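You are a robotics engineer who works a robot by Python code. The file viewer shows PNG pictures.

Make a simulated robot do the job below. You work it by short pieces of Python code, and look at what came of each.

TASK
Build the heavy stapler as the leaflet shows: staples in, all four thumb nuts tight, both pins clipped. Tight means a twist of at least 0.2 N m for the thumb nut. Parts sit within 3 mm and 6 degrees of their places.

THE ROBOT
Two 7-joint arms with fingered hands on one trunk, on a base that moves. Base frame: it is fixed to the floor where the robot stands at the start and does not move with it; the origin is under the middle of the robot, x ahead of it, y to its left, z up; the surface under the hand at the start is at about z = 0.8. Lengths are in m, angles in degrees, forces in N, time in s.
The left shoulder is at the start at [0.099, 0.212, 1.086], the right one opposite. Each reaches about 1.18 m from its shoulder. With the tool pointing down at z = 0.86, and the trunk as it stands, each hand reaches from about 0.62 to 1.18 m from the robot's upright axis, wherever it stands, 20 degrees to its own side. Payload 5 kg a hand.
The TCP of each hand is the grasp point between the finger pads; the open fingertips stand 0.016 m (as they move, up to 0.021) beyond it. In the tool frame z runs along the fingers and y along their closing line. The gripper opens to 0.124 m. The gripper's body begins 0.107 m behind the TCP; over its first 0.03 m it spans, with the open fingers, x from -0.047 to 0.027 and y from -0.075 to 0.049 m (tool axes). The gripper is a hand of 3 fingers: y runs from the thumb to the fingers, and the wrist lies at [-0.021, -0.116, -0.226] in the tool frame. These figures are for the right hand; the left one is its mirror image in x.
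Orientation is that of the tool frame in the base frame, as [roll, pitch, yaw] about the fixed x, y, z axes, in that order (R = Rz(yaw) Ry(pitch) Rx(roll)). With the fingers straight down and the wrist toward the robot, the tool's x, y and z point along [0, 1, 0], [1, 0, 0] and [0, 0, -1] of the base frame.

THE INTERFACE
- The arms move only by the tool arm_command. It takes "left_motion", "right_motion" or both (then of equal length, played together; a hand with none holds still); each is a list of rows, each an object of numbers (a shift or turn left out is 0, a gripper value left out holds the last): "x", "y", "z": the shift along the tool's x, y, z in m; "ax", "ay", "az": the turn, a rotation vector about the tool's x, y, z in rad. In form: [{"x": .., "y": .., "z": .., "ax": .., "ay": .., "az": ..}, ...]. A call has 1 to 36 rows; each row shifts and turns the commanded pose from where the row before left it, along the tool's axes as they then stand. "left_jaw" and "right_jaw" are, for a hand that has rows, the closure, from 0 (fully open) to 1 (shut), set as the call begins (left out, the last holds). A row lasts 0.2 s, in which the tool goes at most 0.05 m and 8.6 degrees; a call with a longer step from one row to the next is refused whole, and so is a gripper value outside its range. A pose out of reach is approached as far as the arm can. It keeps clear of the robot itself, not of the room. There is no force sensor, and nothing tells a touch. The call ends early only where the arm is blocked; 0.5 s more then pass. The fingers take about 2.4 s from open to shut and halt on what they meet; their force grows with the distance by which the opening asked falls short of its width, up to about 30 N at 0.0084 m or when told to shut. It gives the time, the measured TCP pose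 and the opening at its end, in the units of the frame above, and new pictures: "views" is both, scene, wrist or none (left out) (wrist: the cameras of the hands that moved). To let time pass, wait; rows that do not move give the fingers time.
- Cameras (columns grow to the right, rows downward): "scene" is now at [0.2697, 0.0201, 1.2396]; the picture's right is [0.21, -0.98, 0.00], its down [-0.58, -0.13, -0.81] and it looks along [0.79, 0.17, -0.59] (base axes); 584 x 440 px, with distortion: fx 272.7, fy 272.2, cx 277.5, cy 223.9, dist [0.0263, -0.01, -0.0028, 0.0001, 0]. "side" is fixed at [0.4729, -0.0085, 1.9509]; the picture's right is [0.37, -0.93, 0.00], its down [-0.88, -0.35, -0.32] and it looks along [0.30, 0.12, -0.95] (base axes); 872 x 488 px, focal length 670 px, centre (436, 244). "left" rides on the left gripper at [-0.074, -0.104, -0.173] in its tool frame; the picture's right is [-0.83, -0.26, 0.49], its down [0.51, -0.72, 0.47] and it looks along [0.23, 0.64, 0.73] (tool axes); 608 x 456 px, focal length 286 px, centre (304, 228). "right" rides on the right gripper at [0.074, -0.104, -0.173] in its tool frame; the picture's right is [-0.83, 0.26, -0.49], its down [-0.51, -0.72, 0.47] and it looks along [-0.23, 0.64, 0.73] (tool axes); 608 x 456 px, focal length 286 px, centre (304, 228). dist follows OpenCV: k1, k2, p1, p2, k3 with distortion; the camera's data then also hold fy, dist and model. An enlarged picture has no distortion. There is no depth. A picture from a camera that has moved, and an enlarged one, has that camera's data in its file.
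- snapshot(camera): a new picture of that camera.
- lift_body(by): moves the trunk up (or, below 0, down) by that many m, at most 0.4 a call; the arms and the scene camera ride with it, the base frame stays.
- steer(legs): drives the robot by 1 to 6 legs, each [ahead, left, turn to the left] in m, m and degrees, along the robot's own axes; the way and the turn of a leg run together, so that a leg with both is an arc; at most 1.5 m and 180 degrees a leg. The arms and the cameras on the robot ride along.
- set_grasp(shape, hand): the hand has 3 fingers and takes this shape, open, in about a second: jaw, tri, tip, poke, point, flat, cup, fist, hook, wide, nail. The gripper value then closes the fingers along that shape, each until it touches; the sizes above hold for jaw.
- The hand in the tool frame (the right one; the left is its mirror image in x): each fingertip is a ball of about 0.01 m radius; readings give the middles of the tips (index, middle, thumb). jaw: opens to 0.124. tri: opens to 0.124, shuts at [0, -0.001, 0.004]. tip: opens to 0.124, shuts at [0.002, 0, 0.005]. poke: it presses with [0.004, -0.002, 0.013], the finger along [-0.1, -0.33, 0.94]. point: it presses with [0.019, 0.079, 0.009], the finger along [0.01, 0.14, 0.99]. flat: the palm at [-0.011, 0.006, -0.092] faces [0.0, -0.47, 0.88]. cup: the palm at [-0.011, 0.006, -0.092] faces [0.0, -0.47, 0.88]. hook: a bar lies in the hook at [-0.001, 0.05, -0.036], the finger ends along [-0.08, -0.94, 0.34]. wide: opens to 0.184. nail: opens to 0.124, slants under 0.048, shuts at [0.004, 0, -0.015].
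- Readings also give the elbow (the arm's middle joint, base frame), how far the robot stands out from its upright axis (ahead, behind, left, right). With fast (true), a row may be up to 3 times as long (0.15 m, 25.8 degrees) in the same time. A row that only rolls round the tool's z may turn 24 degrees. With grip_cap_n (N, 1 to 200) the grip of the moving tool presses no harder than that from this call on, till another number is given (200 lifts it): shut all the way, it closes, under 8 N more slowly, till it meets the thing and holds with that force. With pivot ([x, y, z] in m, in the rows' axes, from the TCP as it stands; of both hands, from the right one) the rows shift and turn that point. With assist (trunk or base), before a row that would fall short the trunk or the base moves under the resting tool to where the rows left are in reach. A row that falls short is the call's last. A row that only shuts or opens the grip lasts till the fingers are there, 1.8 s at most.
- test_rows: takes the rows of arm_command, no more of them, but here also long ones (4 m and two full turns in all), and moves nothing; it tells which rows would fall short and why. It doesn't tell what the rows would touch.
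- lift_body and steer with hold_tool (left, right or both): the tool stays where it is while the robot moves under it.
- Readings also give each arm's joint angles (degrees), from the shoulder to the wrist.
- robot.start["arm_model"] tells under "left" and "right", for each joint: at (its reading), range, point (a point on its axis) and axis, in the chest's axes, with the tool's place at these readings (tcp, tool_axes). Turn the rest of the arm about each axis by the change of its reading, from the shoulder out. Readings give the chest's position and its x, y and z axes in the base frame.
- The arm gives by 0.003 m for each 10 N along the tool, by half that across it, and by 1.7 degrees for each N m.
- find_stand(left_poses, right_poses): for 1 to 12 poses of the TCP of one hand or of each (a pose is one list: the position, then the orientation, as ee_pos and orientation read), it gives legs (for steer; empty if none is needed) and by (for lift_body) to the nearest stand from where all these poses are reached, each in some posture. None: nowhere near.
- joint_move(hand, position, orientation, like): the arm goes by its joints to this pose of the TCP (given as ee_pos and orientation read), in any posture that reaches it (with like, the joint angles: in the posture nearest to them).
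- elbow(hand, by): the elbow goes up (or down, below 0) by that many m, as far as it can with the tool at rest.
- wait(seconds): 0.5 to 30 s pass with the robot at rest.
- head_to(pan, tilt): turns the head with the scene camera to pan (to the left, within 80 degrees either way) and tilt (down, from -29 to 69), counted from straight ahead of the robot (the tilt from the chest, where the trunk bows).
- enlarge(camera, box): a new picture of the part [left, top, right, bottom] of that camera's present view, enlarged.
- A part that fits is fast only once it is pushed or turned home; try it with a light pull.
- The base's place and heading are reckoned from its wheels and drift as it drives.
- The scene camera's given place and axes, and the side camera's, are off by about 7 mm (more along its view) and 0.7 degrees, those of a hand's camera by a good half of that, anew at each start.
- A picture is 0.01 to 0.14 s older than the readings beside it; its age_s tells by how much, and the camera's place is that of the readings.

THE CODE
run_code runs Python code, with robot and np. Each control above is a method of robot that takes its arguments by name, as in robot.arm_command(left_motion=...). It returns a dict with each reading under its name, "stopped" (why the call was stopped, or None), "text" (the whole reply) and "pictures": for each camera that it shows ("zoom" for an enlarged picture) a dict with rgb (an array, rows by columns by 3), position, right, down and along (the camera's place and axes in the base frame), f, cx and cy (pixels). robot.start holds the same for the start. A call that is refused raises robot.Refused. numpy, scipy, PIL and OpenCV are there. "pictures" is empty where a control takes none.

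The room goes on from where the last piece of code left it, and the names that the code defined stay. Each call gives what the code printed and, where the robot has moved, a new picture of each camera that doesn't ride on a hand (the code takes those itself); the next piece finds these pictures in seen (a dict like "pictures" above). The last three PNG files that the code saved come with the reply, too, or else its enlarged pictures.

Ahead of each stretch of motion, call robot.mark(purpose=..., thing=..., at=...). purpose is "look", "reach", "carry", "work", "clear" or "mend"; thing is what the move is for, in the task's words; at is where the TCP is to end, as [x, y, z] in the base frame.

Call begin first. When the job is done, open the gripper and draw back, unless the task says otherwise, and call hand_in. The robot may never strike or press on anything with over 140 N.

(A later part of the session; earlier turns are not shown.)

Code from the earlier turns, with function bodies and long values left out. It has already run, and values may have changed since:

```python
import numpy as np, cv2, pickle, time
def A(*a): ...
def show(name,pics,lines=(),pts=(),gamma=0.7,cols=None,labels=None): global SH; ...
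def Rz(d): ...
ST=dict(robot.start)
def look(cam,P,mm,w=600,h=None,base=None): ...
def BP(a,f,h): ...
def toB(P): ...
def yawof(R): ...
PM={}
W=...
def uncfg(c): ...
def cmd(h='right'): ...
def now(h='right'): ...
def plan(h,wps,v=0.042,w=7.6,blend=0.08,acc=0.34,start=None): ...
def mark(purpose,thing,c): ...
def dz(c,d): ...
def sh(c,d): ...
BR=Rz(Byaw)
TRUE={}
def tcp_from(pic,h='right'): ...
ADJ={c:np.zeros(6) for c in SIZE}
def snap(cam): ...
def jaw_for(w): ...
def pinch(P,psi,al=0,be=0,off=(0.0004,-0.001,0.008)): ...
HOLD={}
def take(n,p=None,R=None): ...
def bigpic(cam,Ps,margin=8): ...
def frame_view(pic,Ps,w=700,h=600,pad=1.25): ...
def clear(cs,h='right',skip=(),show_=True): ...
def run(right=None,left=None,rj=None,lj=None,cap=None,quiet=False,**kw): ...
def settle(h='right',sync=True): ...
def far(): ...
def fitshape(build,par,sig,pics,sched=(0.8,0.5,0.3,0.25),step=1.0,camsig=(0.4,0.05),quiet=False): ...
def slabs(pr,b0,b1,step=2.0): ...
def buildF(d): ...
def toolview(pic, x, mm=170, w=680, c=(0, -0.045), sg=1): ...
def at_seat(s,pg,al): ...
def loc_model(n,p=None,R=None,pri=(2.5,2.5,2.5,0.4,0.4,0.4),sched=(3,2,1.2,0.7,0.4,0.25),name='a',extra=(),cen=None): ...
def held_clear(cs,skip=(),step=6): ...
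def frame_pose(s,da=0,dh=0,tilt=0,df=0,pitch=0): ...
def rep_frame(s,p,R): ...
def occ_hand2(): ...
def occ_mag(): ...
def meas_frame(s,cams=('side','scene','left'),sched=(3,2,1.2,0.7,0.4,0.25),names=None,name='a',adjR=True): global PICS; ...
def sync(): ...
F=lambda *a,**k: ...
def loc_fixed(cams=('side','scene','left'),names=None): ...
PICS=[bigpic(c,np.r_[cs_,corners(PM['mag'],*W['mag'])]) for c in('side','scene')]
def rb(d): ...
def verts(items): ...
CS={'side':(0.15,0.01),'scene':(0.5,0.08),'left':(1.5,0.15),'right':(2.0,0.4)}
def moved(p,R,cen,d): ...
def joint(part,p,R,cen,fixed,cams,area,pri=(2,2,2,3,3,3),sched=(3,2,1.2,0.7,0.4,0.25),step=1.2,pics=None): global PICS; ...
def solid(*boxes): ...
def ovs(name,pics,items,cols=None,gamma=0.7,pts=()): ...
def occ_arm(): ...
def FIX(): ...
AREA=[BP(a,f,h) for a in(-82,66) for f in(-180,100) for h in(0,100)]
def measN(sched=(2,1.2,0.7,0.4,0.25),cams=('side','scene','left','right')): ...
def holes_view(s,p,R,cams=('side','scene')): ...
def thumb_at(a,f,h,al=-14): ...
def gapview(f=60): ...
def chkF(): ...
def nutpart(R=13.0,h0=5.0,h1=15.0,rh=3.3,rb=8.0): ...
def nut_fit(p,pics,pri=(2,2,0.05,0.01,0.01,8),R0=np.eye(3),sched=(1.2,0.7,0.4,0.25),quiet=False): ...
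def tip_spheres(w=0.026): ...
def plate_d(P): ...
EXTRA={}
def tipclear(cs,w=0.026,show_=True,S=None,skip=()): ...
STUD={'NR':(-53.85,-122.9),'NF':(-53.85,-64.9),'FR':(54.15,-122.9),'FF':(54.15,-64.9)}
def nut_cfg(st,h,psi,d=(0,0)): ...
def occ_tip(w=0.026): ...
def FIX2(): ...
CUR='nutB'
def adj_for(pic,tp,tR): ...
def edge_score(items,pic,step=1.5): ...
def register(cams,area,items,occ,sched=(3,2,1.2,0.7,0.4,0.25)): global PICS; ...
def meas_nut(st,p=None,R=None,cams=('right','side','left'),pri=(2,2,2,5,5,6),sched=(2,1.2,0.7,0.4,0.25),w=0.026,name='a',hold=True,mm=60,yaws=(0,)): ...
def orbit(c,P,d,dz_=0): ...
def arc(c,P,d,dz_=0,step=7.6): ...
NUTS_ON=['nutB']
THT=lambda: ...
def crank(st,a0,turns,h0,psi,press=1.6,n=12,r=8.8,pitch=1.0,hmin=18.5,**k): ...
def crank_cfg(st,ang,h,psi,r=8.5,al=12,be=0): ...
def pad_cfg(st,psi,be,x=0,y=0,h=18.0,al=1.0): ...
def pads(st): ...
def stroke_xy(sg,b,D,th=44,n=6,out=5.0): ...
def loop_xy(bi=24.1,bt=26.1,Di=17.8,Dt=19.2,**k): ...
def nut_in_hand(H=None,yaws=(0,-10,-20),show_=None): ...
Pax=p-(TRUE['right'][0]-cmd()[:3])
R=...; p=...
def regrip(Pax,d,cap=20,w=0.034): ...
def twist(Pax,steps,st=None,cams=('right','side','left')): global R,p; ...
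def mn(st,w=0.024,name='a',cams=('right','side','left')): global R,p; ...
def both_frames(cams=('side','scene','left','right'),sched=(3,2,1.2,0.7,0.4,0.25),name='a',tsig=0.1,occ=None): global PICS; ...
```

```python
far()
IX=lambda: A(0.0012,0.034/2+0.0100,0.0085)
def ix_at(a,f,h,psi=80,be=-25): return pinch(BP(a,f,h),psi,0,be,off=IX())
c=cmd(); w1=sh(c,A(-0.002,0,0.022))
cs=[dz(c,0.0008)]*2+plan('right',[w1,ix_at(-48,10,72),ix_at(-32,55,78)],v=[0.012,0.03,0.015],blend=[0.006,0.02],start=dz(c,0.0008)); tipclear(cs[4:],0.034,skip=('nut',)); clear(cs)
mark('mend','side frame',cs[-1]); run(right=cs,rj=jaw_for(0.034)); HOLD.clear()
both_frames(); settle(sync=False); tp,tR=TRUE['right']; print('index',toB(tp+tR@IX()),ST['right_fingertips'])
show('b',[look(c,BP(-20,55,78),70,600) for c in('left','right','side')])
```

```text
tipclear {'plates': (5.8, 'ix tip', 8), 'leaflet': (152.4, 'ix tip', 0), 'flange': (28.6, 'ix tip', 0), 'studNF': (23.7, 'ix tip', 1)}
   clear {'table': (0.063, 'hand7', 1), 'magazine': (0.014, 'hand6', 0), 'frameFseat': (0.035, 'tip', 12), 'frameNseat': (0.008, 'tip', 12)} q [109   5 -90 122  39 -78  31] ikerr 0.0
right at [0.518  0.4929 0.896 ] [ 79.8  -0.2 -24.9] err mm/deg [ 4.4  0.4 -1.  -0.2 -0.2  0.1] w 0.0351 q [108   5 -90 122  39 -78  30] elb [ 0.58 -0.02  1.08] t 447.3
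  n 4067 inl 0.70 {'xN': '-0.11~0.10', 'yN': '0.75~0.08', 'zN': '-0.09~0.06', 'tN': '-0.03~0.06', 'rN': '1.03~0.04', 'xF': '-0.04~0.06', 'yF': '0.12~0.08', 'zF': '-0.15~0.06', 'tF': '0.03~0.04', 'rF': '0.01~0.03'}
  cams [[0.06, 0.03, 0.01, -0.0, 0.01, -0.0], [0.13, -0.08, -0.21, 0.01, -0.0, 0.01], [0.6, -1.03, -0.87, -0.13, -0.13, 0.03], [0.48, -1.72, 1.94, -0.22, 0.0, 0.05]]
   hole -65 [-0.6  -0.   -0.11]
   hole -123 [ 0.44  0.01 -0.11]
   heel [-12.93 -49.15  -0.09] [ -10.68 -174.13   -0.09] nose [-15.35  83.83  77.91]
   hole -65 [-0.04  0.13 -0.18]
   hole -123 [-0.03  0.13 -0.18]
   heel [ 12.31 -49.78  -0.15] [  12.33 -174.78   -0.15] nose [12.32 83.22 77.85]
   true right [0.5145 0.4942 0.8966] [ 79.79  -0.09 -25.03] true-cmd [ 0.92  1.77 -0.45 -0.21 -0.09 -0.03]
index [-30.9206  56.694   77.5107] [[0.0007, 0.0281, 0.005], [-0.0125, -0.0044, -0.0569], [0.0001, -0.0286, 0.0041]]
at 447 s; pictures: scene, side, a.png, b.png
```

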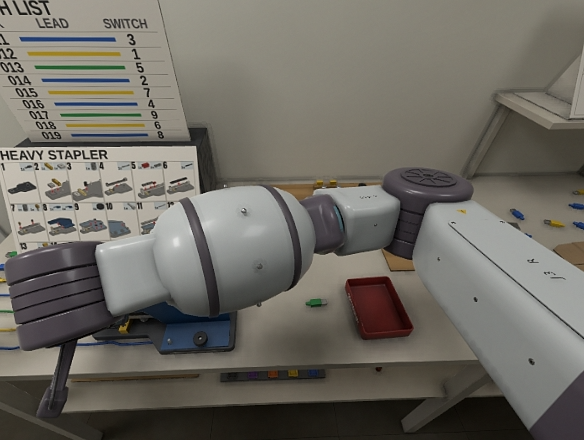

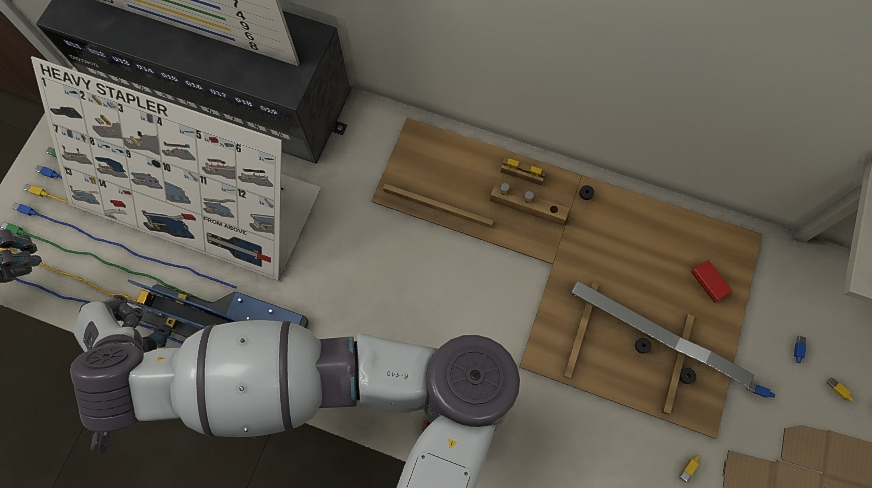

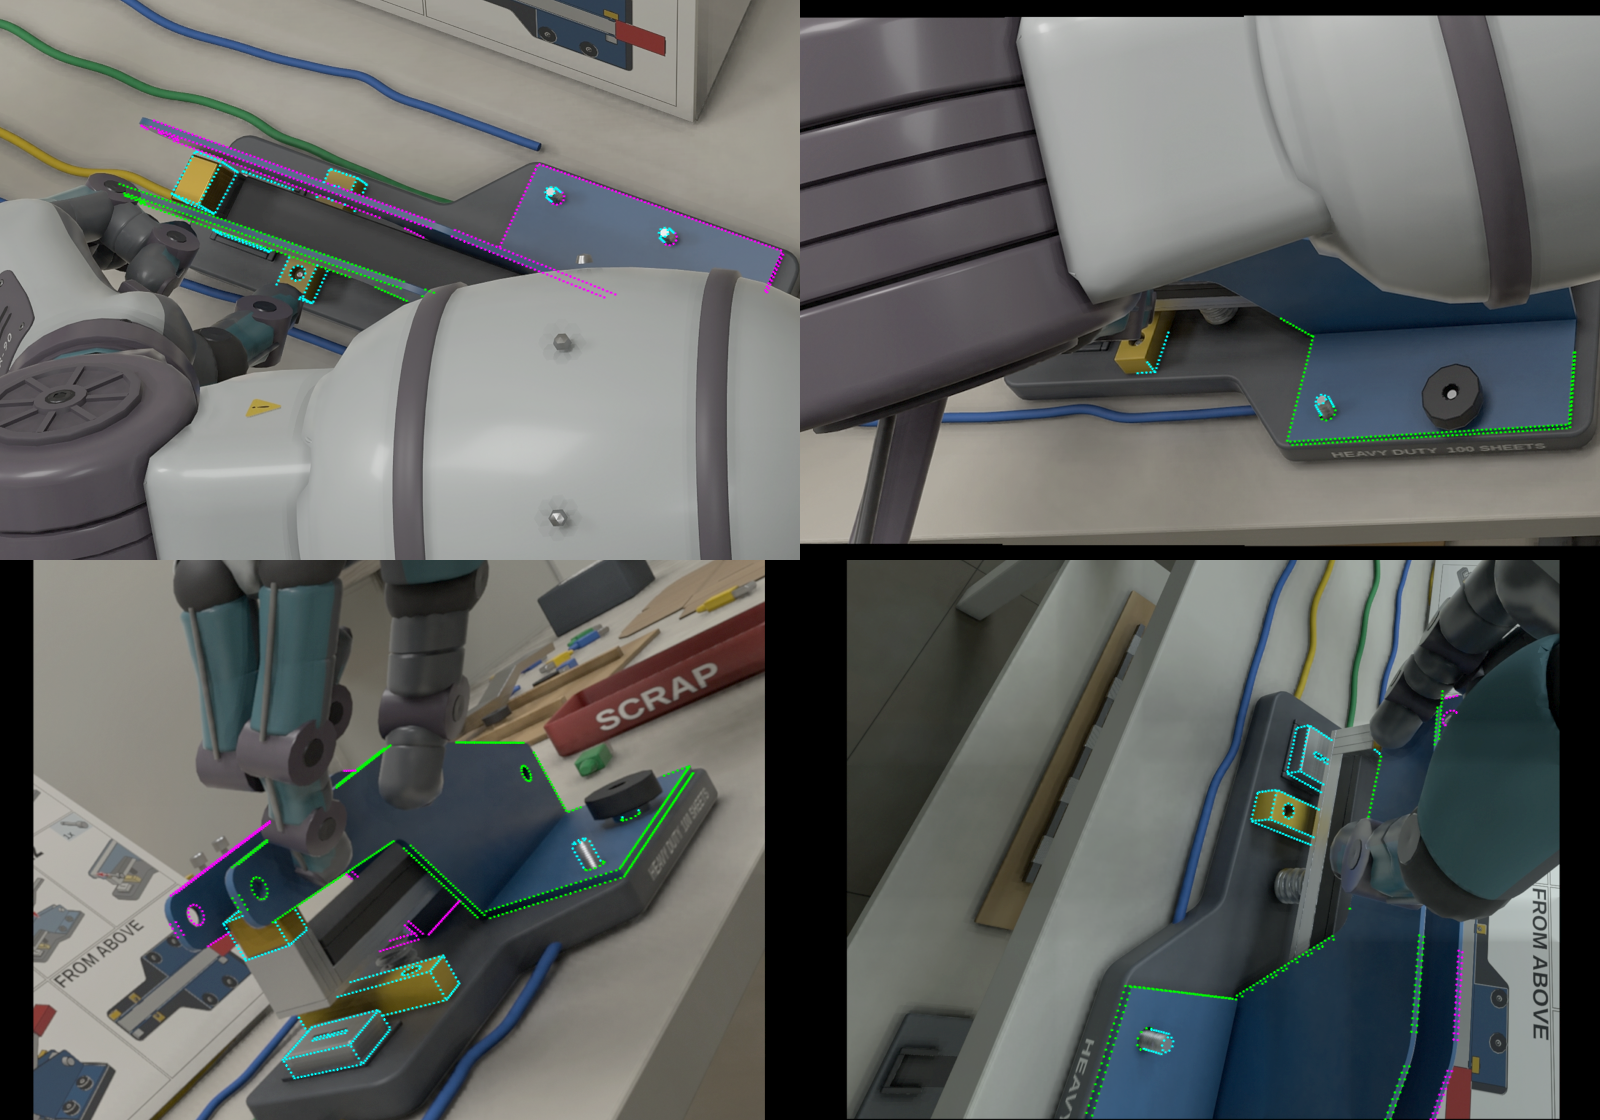

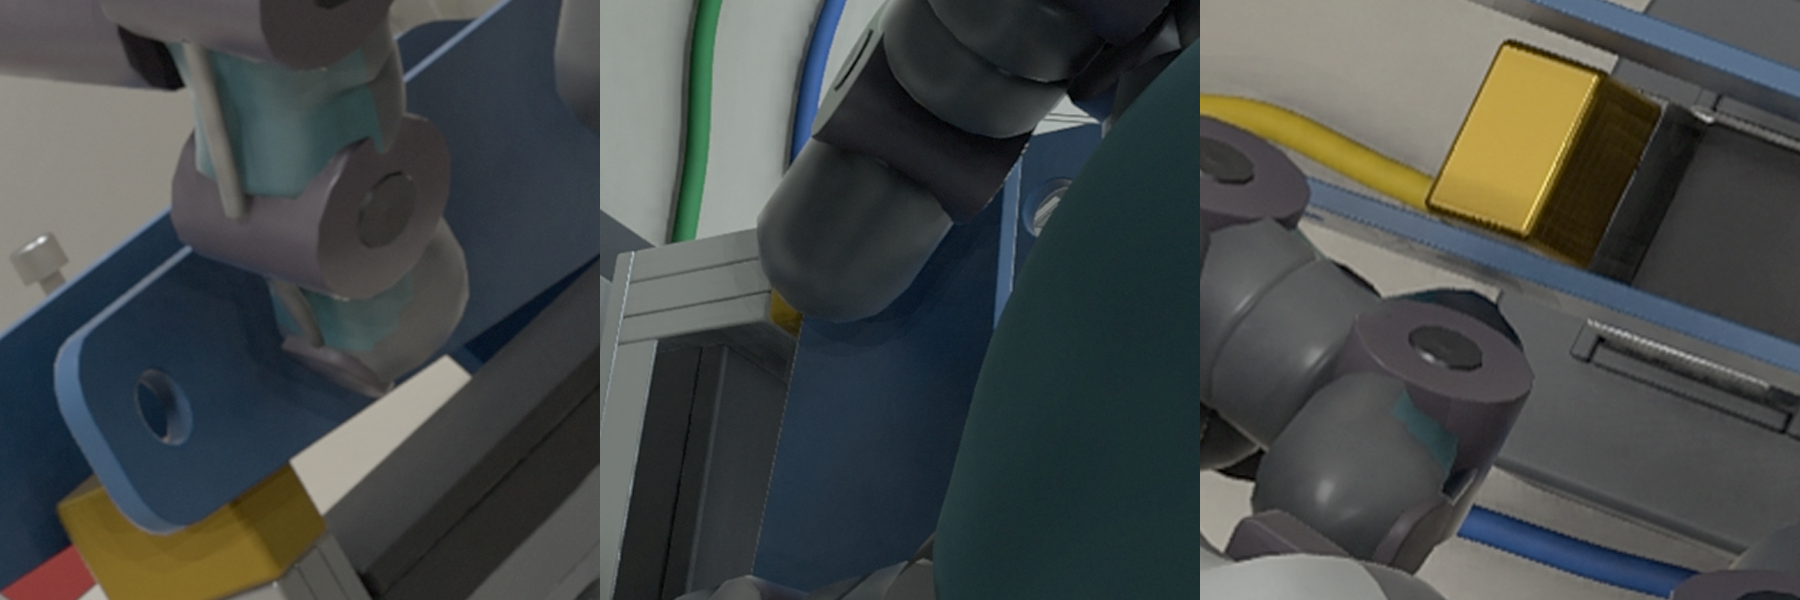

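```python
sync()
def nudge(d):
    c=sh(cmd(),BR@A(d*1e-3,0,0)); run(right=plan('right',[c],v=0.001)+[c],quiet=True)
    both_frames(cams=('side','left','right'),name=None); settle(sync=False); tp,tR=TRUE['right']; print('index',toB(tp+tR@IX()),ST['right_fingertips'])
    show('b',[look(c,BP(-20,55,78),70,500) for c in('left','side')])
nudge(3.5)
```

```text
n 3637 inl 0.69 {'xN': '0.02~0.11', 'yN': '0.61~0.09', 'zN': '-0.06~0.06', 'tN': '-0.03~0.06', 'rN': '0.88~0.04', 'xF': '-0.04~0.07', 'yF': '0.12~0.08', 'zF': '-0.14~0.06', 'tF': '0.03~0.04', 'rF': '0.01~0.03'}
  cams [[0.06, 0.02, 0.01, -0.0, 0.01, -0.0], [0.35, -0.18, -0.3, -0.02, -0.05, -0.01], [-1.41, -0.17, 0.42, 0.02, -0.08, 0.02]]
   hole -65 [-0.4  -0.04 -0.08]
   hole -123 [ 0.49 -0.03 -0.08]
   heel [-12.69 -49.3   -0.06] [ -10.76 -174.28   -0.06] nose [-14.78  83.69  77.93]
   hole -65 [-0.04  0.13 -0.17]
   hole -123 [-0.03  0.13 -0.17]
   heel [ 12.3  -49.78  -0.14] [  12.33 -174.78   -0.14] nose [12.32 83.22 77.86]
   true right [0.5172 0.4945 0.895 ] [ 79.82  -0.12 -24.95] true-cmd [-0.84  0.17 -1.56  0.02 -0.03  0.07]
index [-28.278   56.8928  75.939 ] [[0.0016, 0.0264, 0.0043], [-0.0125, -0.0044, -0.0569], [0.0001, -0.0286, 0.0041]]
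at 449 s; pictures: scene, side, b.png
```

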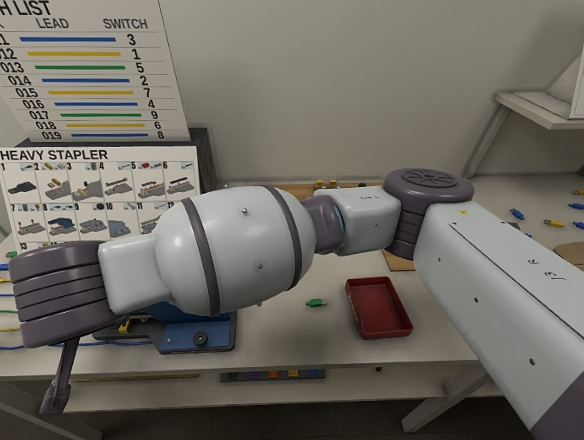

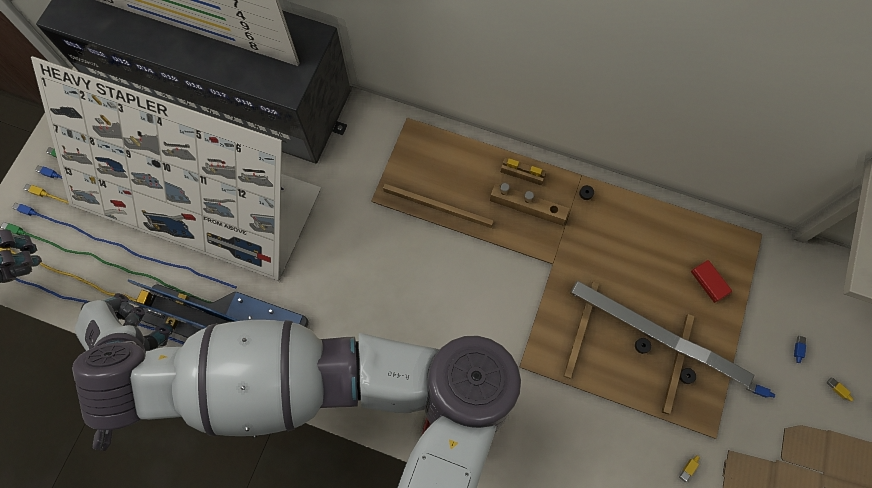

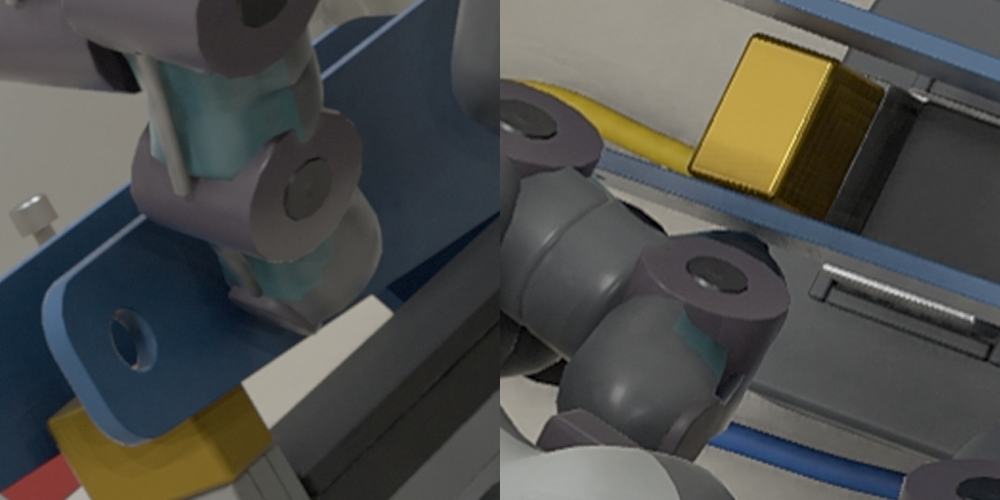

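```python
nudge(1.9)
```

```text
n 3630 inl 0.69 {'xN': '0.38~0.11', 'yN': '0.23~0.09', 'zN': '-0.08~0.06', 'tN': '-0.01~0.06', 'rN': '0.23~0.04', 'xF': '-0.05~0.07', 'yF': '0.14~0.08', 'zF': '-0.15~0.06', 'tF': '0.03~0.04', 'rF': '0.01~0.03'}
  cams [[0.05, 0.02, 0.01, -0.0, 0.0, -0.0], [-0.1, 0.07, 0.06, 0.01, 0.01, 0.0], [-0.92, -0.02, 0.07, 0.03, -0.11, 0.04]]
   hole -65 [ 0.27  0.05 -0.09]
   hole -123 [ 0.5   0.05 -0.09]
   heel [-11.83 -49.69  -0.08] [ -11.34 -174.69   -0.08] nose [-12.37  83.31  77.92]
   hole -65 [-0.05  0.15 -0.17]
   hole -123 [-0.04  0.15 -0.17]
   heel [ 12.3  -49.76  -0.15] [  12.32 -174.76   -0.15] nose [12.32 83.24 77.86]
   true right [0.5191 0.4944 0.8954] [ 79.82  -0.12 -24.91] true-cmd [-0.79 -0.06 -1.12  0.02 -0.03  0.12]
index [-26.3435  56.6654  76.3692] [[0.0016, 0.0264, 0.0043], [-0.0125, -0.0044, -0.0569], [0.0001, -0.0286, 0.0041]]
at 450 s; pictures: scene, side, b.png
```

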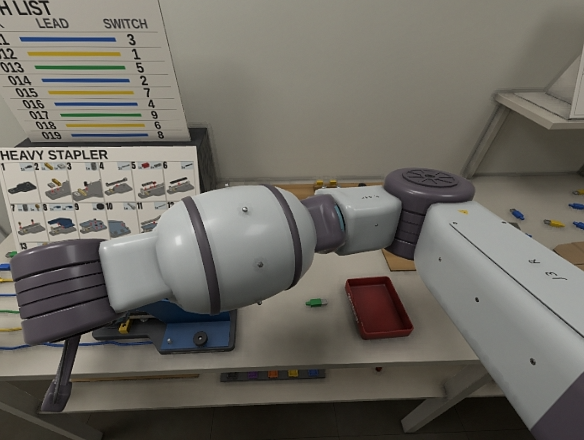

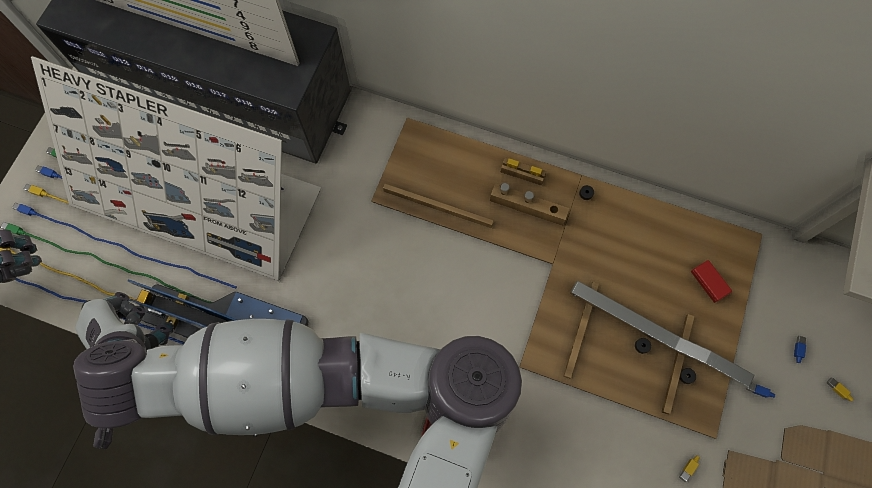

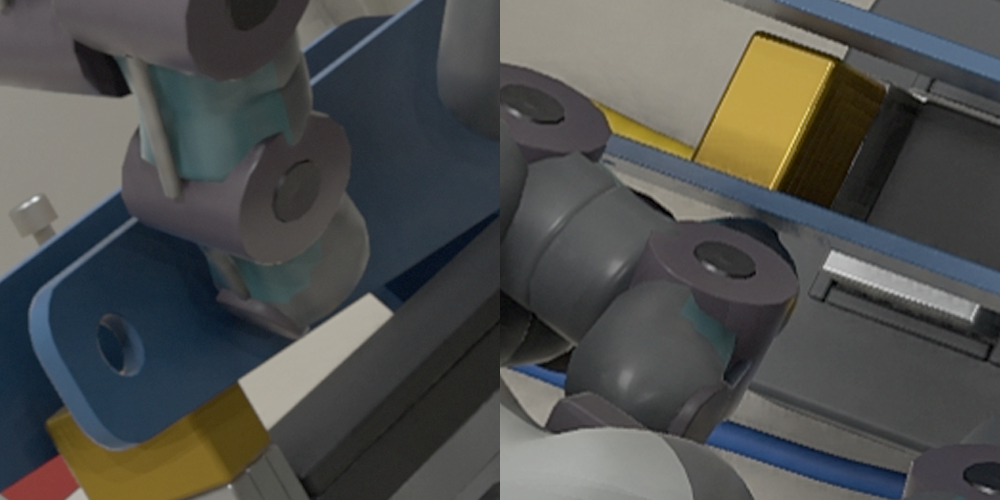

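```python
far(); c=cmd()
c0=pad_cfg('NR',114,-25,h=18.0)
EXTRA['nut']=(BP(*STUD['NR'],13.7),BR,A(0.0105,0.0105,0.005))
cs=plan('right',[sh(c,A(-0.012,-0.01,0)),pad_cfg('NR',110,-25,h=42),c0],v=[0.015,0.03,0.008],blend=[0.006,0.012]); tipclear(cs[2:],0.034)
mark('reach','thumb nut',c0); run(right=cs)
mn('NR',w=0.034)
```

```text
tipclear {'plates': (17.3, 'ix tip', 0), 'leaflet': (153.2, 'th tip', 8), 'flange': (4.0, 'th tip', 8), 'studNF': (19.1, 'ix dip', 8), 'nut': (3.3, 'ix tip', 8)}
right at [0.5044 0.3389 0.8353] [114.    0.7 -25.1] err mm/deg [ 2.2  0.8 -1.4  0.  -0.3 -0.1] w 0.0358 q [ 112   32 -100  132   58  -42  -13] elb [ 0.53 -0.24  1.1 ] t 452.5
   reg  right 374/524 side 646/1612 left 444/1354
   nut-stud [ 0.1  -0.21  3.75] tilt [-0.2  0.1] yaw 29.7 centre in tool [ 2.3  0.9 11. ] score 401
   true right [0.503  0.3375 0.8355] [113.98   0.8  -25.03] true-cmd [ 0.79 -0.64 -1.3  -0.02 -0.2  -0.03]
   pads mid [ 0.78 -0.69 16.7 ] w 0.0358 [[1.3, 27.3, 5.2], [-1.2, -28.5, 3.2]] side adj [ 0.1   0.01  0.01 -0.    0.01  0.  ]
at 452 s; pictures: scene, side, a.png
```

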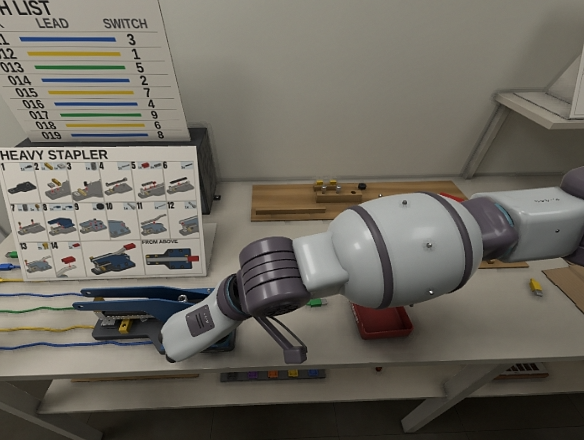

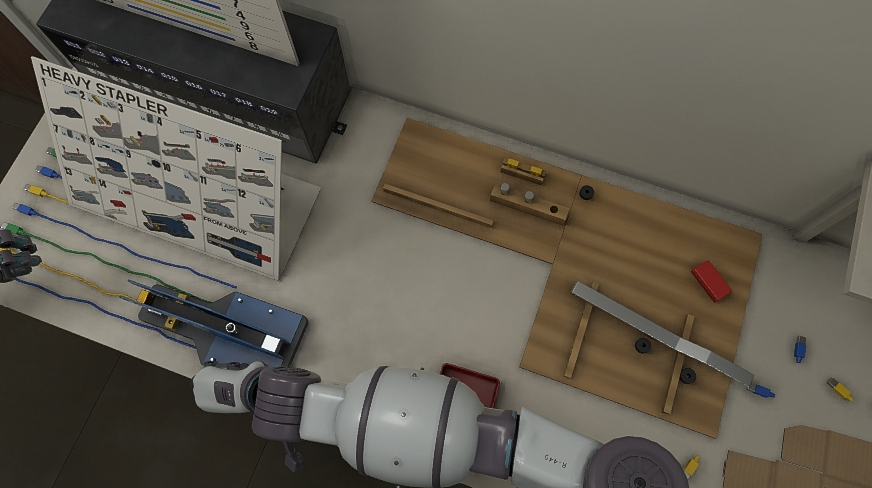

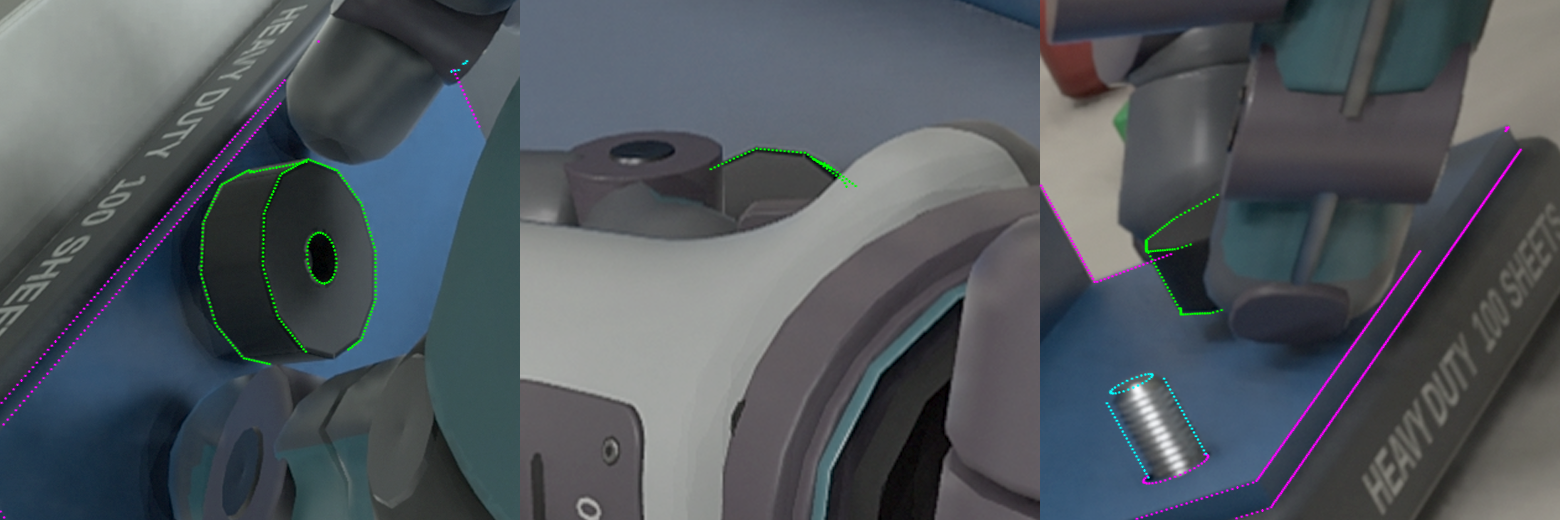

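```python
off=TRUE['right'][0]-cmd()[:3]; Pax=p-off
c=dz(cmd(),0.0010); mark('work','thumb nut',c)
run(right=[c]*4,rj=1.0,cap=22,quiet=True); mn('NR',name=None)
for k in range(4):
    run(right=arc(cmd(),Pax,-14.5),quiet=True); mn('NR',name='a' if k==3 else None)
```

```text
reg  right 379/544 side 636/1611 left 480/1391
   nut-stud [-0.04 -0.32  3.81] tilt [-0.  0.] yaw 5.2 centre in tool [ 2.7  0.2 10.7] score 324
   true right [0.5032 0.3382 0.8354] [113.87   1.01 -24.95] true-cmd [ 0.9   0.04 -2.31 -0.13  0.01  0.05]
   pads mid [ 0.9   0.   16.68] w 0.0226 [[1.5, 17.6, 5.4], [-0.9, -20.2, 3.1]] side adj [ 0.1   0.01  0.02 -0.    0.01  0.01]
   reg  right 416/542 side 655/1661 left 484/1394
   nut-stud [ 0.09 -0.08  3.54] tilt [ 0.1 -0.1] yaw 0.5 centre in tool [ 2.1 -0.4 11.3] score 296
   true right [0.5022 0.3392 0.8355] [ 99.46   1.5  -24.77] true-cmd [ 0.39  0.52 -2.29 -0.04  0.5   0.23]
   pads mid [ 0.23  0.41 16.71] w 0.0205 [[2.6, 17.2, 4.2], [-1.4, -21.0, 3.0]] side adj [ 0.11  0.01  0.   -0.    0.01  0.  ]
   reg  right 457/734 side 714/1729 left 453/1389
   nut-stud [ 0.   -0.14  3.79] tilt [ 0.2 -0. ] yaw 14.5 centre in tool [ 2.2 -0.1 11.3] score 413
   true right [0.5023 0.3396 0.8358] [ 85.12   1.1  -24.63] true-cmd [ 0.71  0.29 -1.99  0.12  0.1   0.37]
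   pads mid [ 0.37  0.02 16.99] w 0.0202 [[2.4, 18.0, 4.9], [-0.2, -21.1, 3.4]] side adj [ 0.12  0.01  0.   -0.    0.01  0.  ]
   reg  right 502/1041 side 752/1737 left 421/1357
   nut-stud [ 0.02 -0.07  3.71] tilt [ 0.2 -0.2] yaw 3.5 centre in tool [ 1.8 -0.4 11.5] score 498
   true right [0.502  0.3408 0.8357] [ 70.79   1.14 -24.61] true-cmd [ 0.59  0.78 -2.    0.29  0.14  0.39]
   pads mid [ 0.08  0.47 16.98] w 0.019 [[2.4, 17.0, 5.0], [-0.2, -21.1, 3.4]] side adj [ 0.13  0.01 -0.   -0.    0.01  0.  ]
   reg  right 316/997 side 750/1743 left 384/1334
   nut-stud [ 0.02 -0.11  3.73] tilt [ 0.2 -0.2] yaw 19.3 centre in tool [ 1.4 -0.3 11.9] score 539
   true right [0.5019 0.3417 0.8359] [ 56.51   0.83 -24.8 ] true-cmd [ 0.42  0.95 -1.85  0.51 -0.17  0.2 ]
   pads mid [-0.27  0.6  17.14] w 0.019 [[2.4, 17.0, 5.0], [-0.2, -21.1, 3.4]] side adj [ 0.13  0.01  0.   -0.    0.01 -0.  ]
at 458 s; pictures: scene, side, a.png
```

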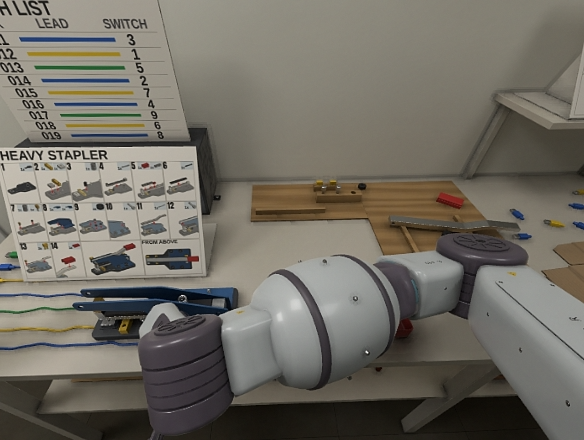

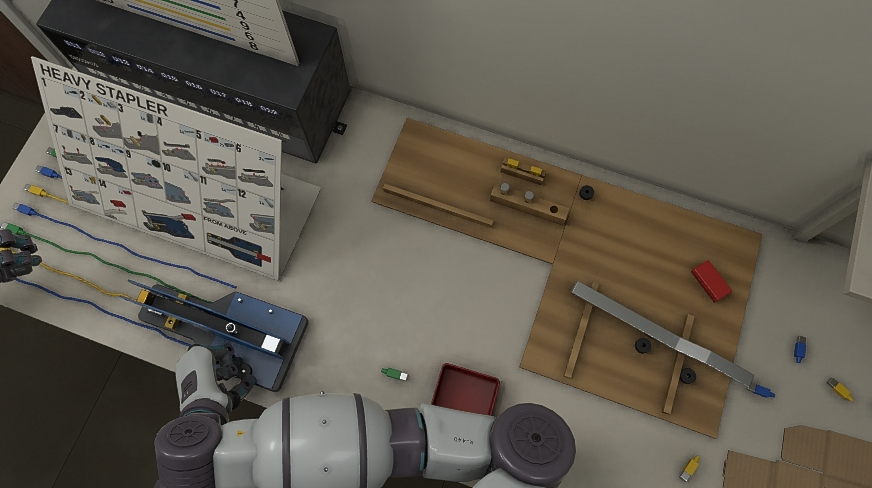

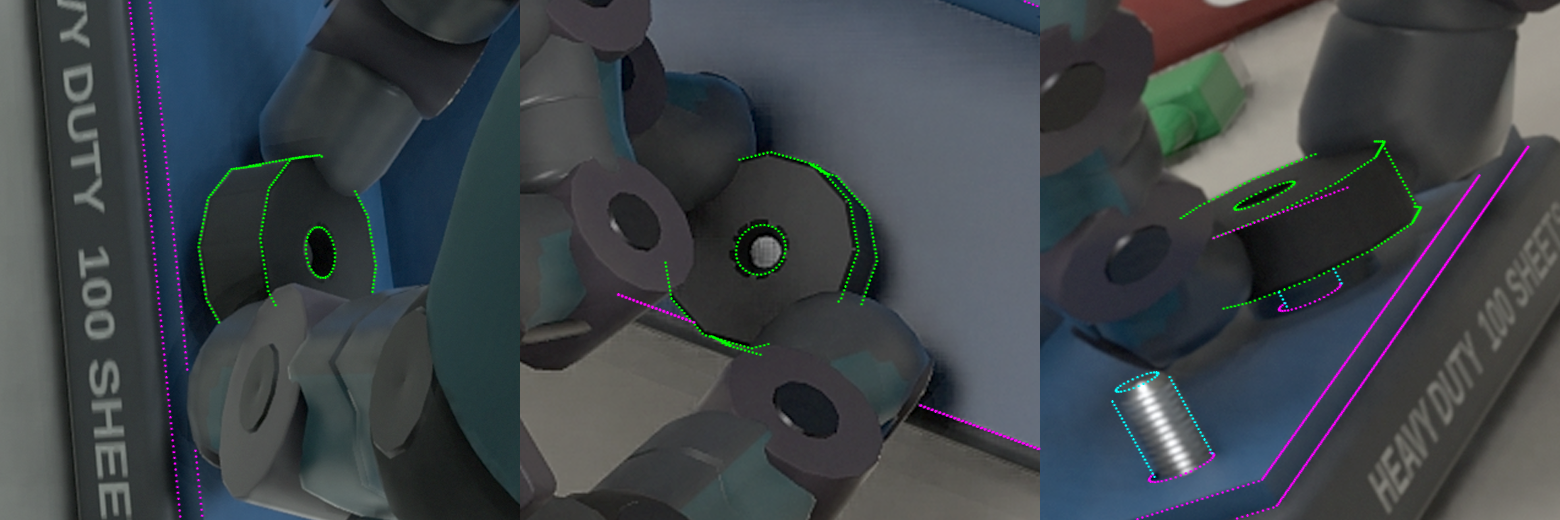

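```python
import inspect, glob, os
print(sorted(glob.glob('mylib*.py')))
print('cmd',np.round(cmd(),4),'now',np.round(now(),4))
print(Pax, CUR, NUTS_ON)
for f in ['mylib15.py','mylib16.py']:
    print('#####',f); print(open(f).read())
```

```text
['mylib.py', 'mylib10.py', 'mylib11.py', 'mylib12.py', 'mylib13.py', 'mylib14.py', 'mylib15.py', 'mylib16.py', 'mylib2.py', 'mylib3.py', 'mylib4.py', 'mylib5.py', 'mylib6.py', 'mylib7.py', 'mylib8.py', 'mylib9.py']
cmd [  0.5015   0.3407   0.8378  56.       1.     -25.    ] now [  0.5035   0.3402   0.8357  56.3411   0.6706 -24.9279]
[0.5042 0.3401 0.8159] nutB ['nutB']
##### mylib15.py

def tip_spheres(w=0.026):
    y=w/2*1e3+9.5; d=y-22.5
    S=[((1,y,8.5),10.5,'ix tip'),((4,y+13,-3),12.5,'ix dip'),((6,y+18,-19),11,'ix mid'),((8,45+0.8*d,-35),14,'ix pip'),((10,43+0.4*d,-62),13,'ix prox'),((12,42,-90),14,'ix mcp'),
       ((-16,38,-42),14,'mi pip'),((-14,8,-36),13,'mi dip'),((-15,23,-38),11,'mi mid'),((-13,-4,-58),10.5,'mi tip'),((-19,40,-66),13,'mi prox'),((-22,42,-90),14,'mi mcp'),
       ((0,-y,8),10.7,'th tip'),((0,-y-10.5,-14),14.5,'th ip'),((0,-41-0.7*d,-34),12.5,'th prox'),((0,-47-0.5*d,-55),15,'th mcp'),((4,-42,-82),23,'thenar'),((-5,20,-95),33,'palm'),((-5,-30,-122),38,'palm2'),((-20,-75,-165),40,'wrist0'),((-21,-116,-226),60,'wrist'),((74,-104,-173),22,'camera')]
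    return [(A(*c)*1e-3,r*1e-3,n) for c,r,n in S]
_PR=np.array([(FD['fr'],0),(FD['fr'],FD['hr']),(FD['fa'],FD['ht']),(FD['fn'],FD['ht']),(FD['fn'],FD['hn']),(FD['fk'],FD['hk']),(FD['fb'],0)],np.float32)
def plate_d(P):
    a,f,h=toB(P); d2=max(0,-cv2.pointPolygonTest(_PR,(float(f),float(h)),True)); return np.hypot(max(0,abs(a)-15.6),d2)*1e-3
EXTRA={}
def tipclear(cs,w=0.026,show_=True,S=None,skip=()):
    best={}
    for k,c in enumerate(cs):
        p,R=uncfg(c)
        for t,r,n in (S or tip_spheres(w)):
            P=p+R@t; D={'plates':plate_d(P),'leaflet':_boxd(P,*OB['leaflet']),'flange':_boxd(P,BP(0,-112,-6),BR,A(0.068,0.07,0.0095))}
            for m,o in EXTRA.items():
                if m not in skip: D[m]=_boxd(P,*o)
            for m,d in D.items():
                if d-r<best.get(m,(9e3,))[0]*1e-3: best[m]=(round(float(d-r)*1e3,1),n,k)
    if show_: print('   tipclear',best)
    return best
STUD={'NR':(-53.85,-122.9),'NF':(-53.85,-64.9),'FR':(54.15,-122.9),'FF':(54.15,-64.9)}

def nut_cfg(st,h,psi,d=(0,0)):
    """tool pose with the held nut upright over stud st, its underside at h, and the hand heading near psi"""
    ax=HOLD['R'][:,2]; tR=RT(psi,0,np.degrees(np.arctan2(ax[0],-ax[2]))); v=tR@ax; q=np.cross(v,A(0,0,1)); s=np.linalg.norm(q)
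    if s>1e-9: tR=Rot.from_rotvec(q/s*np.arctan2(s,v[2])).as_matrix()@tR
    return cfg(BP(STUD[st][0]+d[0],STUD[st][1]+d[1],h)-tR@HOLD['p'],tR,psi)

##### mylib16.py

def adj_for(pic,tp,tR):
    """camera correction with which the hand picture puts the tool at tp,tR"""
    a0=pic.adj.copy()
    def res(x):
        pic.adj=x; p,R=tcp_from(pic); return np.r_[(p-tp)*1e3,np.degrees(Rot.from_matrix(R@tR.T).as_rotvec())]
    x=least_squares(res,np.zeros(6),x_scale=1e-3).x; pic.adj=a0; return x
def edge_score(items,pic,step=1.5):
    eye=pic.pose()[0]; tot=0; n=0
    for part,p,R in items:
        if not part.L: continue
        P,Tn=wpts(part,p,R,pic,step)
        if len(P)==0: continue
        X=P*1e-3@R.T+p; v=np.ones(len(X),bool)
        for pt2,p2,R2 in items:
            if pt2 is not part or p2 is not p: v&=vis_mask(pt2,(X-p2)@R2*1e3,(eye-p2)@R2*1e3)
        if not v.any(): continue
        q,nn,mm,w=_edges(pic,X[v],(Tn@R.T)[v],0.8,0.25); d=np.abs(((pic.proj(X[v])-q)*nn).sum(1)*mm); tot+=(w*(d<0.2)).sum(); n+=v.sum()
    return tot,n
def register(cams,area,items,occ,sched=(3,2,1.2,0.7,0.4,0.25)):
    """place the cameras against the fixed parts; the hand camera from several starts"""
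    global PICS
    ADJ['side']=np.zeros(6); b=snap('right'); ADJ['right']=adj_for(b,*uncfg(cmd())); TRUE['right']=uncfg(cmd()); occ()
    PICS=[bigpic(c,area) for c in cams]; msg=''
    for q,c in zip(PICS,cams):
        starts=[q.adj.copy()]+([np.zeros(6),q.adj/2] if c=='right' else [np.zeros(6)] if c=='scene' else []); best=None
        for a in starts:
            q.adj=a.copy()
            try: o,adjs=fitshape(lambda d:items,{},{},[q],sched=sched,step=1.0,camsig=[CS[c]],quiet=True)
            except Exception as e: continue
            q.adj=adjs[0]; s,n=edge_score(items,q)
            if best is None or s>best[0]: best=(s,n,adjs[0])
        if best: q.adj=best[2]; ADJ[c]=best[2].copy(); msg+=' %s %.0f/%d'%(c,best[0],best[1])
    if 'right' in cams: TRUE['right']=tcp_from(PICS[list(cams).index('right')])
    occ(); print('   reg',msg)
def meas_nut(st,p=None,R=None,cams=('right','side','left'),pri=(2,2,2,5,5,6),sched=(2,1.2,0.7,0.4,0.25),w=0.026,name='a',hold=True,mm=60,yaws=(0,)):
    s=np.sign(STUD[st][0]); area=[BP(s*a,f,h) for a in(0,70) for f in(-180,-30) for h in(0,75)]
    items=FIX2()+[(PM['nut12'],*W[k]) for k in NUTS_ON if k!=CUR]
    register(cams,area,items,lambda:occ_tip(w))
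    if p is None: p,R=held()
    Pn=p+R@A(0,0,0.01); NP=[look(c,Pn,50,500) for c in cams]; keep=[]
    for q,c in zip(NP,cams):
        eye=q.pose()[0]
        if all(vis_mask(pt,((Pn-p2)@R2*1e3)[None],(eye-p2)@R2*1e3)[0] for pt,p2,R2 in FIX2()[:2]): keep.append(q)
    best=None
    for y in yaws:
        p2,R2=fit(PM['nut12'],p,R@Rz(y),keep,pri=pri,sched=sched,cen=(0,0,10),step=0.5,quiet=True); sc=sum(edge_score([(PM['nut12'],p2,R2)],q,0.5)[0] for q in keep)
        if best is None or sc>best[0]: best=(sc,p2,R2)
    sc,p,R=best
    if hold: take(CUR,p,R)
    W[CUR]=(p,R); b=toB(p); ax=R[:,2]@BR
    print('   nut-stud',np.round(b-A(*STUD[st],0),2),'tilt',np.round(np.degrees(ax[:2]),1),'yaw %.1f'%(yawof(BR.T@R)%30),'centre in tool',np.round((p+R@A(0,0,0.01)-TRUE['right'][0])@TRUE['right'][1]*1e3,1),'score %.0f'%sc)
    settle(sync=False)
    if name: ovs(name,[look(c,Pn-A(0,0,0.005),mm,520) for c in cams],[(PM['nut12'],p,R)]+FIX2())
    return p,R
at 458 s; pictures: none, as the robot has not moved
```

```python
r=mn('NR'); print(r)
```

```text
reg  right 317/997 side 755/1743 left 391/1335
   nut-stud [ 0.04 -0.05  3.73] tilt [ 0.2 -0.2] yaw 19.5 centre in tool [ 1.3 -0.2 12. ] score 531
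   true right [0.5018 0.3417 0.836 ] [ 56.41   0.83 -24.92] true-cmd [ 0.29  1.03 -1.78  0.41 -0.17  0.08]
   pads mid [-0.39  0.67 17.22] w 0.019 [[2.4, 17.0, 5.0], [-0.2, -21.1, 3.4]] side adj [ 0.13  0.01  0.   -0.    0.01 -0.  ]
None
at 458 s; pictures: a.png
```

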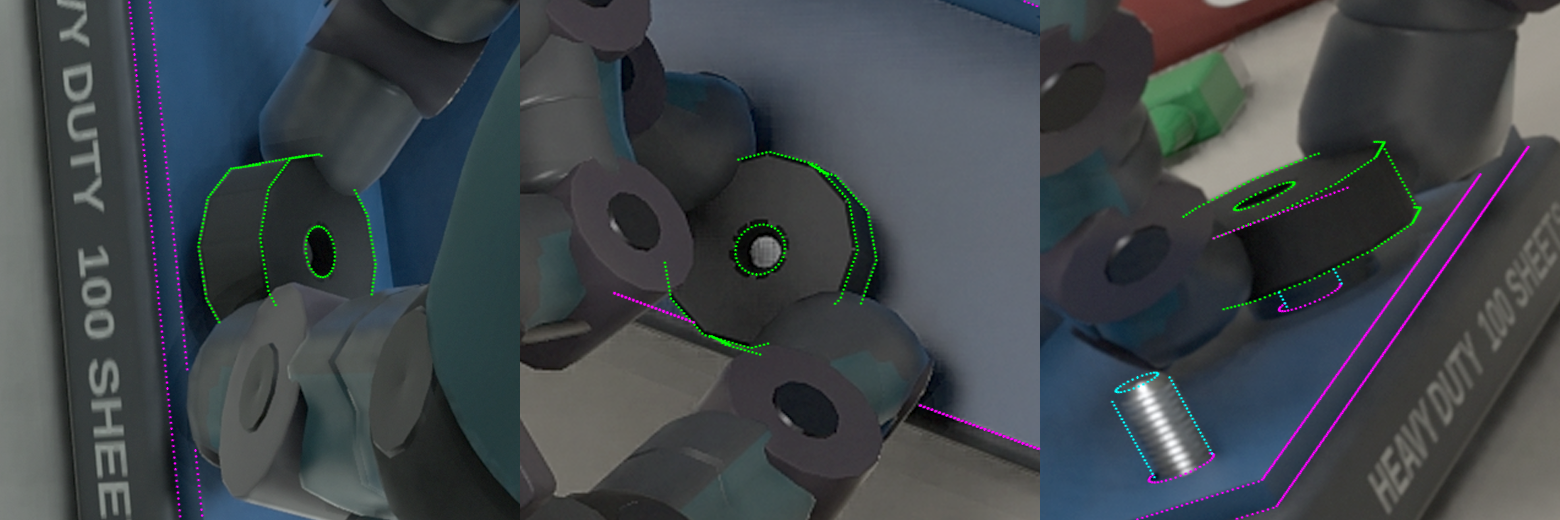

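```python
def regrip(Pax,d,cap=20,w=0.034,lift=0.002,dzz=0.0):
    c=cmd(); a=arc(c,Pax,d,dzz); n=len(a)
    a=[dz(x,lift*np.sin(np.pi*min(1,(k+1)/n))**0.5 if k<n-1 else 0) for k,x in enumerate(a)]
    run(right=[c]*2+a,rj=jaw_for(w),quiet=True)
    run(right=[cmd()]*3,rj=1.0,cap=cap,quiet=True)
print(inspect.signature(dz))
mark('work','thumb nut',orbit(cmd(),Pax,0))
regrip(Pax,56,cap=22,dzz=0.0005)
mn('NR',name='b')
run(right=arc(cmd(),Pax,-27),quiet=True)
mn('NR')
```

```text
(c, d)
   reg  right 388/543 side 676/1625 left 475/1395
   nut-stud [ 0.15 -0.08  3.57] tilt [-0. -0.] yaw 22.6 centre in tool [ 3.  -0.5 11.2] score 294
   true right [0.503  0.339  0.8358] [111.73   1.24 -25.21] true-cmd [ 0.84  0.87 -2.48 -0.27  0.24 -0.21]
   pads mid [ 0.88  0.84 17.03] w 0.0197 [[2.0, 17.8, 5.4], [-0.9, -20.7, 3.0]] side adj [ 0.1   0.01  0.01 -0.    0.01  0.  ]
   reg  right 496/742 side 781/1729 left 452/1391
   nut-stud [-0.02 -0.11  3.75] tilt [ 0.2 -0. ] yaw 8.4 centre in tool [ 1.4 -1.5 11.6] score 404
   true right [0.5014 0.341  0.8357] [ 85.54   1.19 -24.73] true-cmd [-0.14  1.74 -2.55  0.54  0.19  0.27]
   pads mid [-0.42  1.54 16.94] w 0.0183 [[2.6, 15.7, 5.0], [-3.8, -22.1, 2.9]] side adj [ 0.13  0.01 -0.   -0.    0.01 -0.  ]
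at 465 s; pictures: scene, side, b.png, a.png
```

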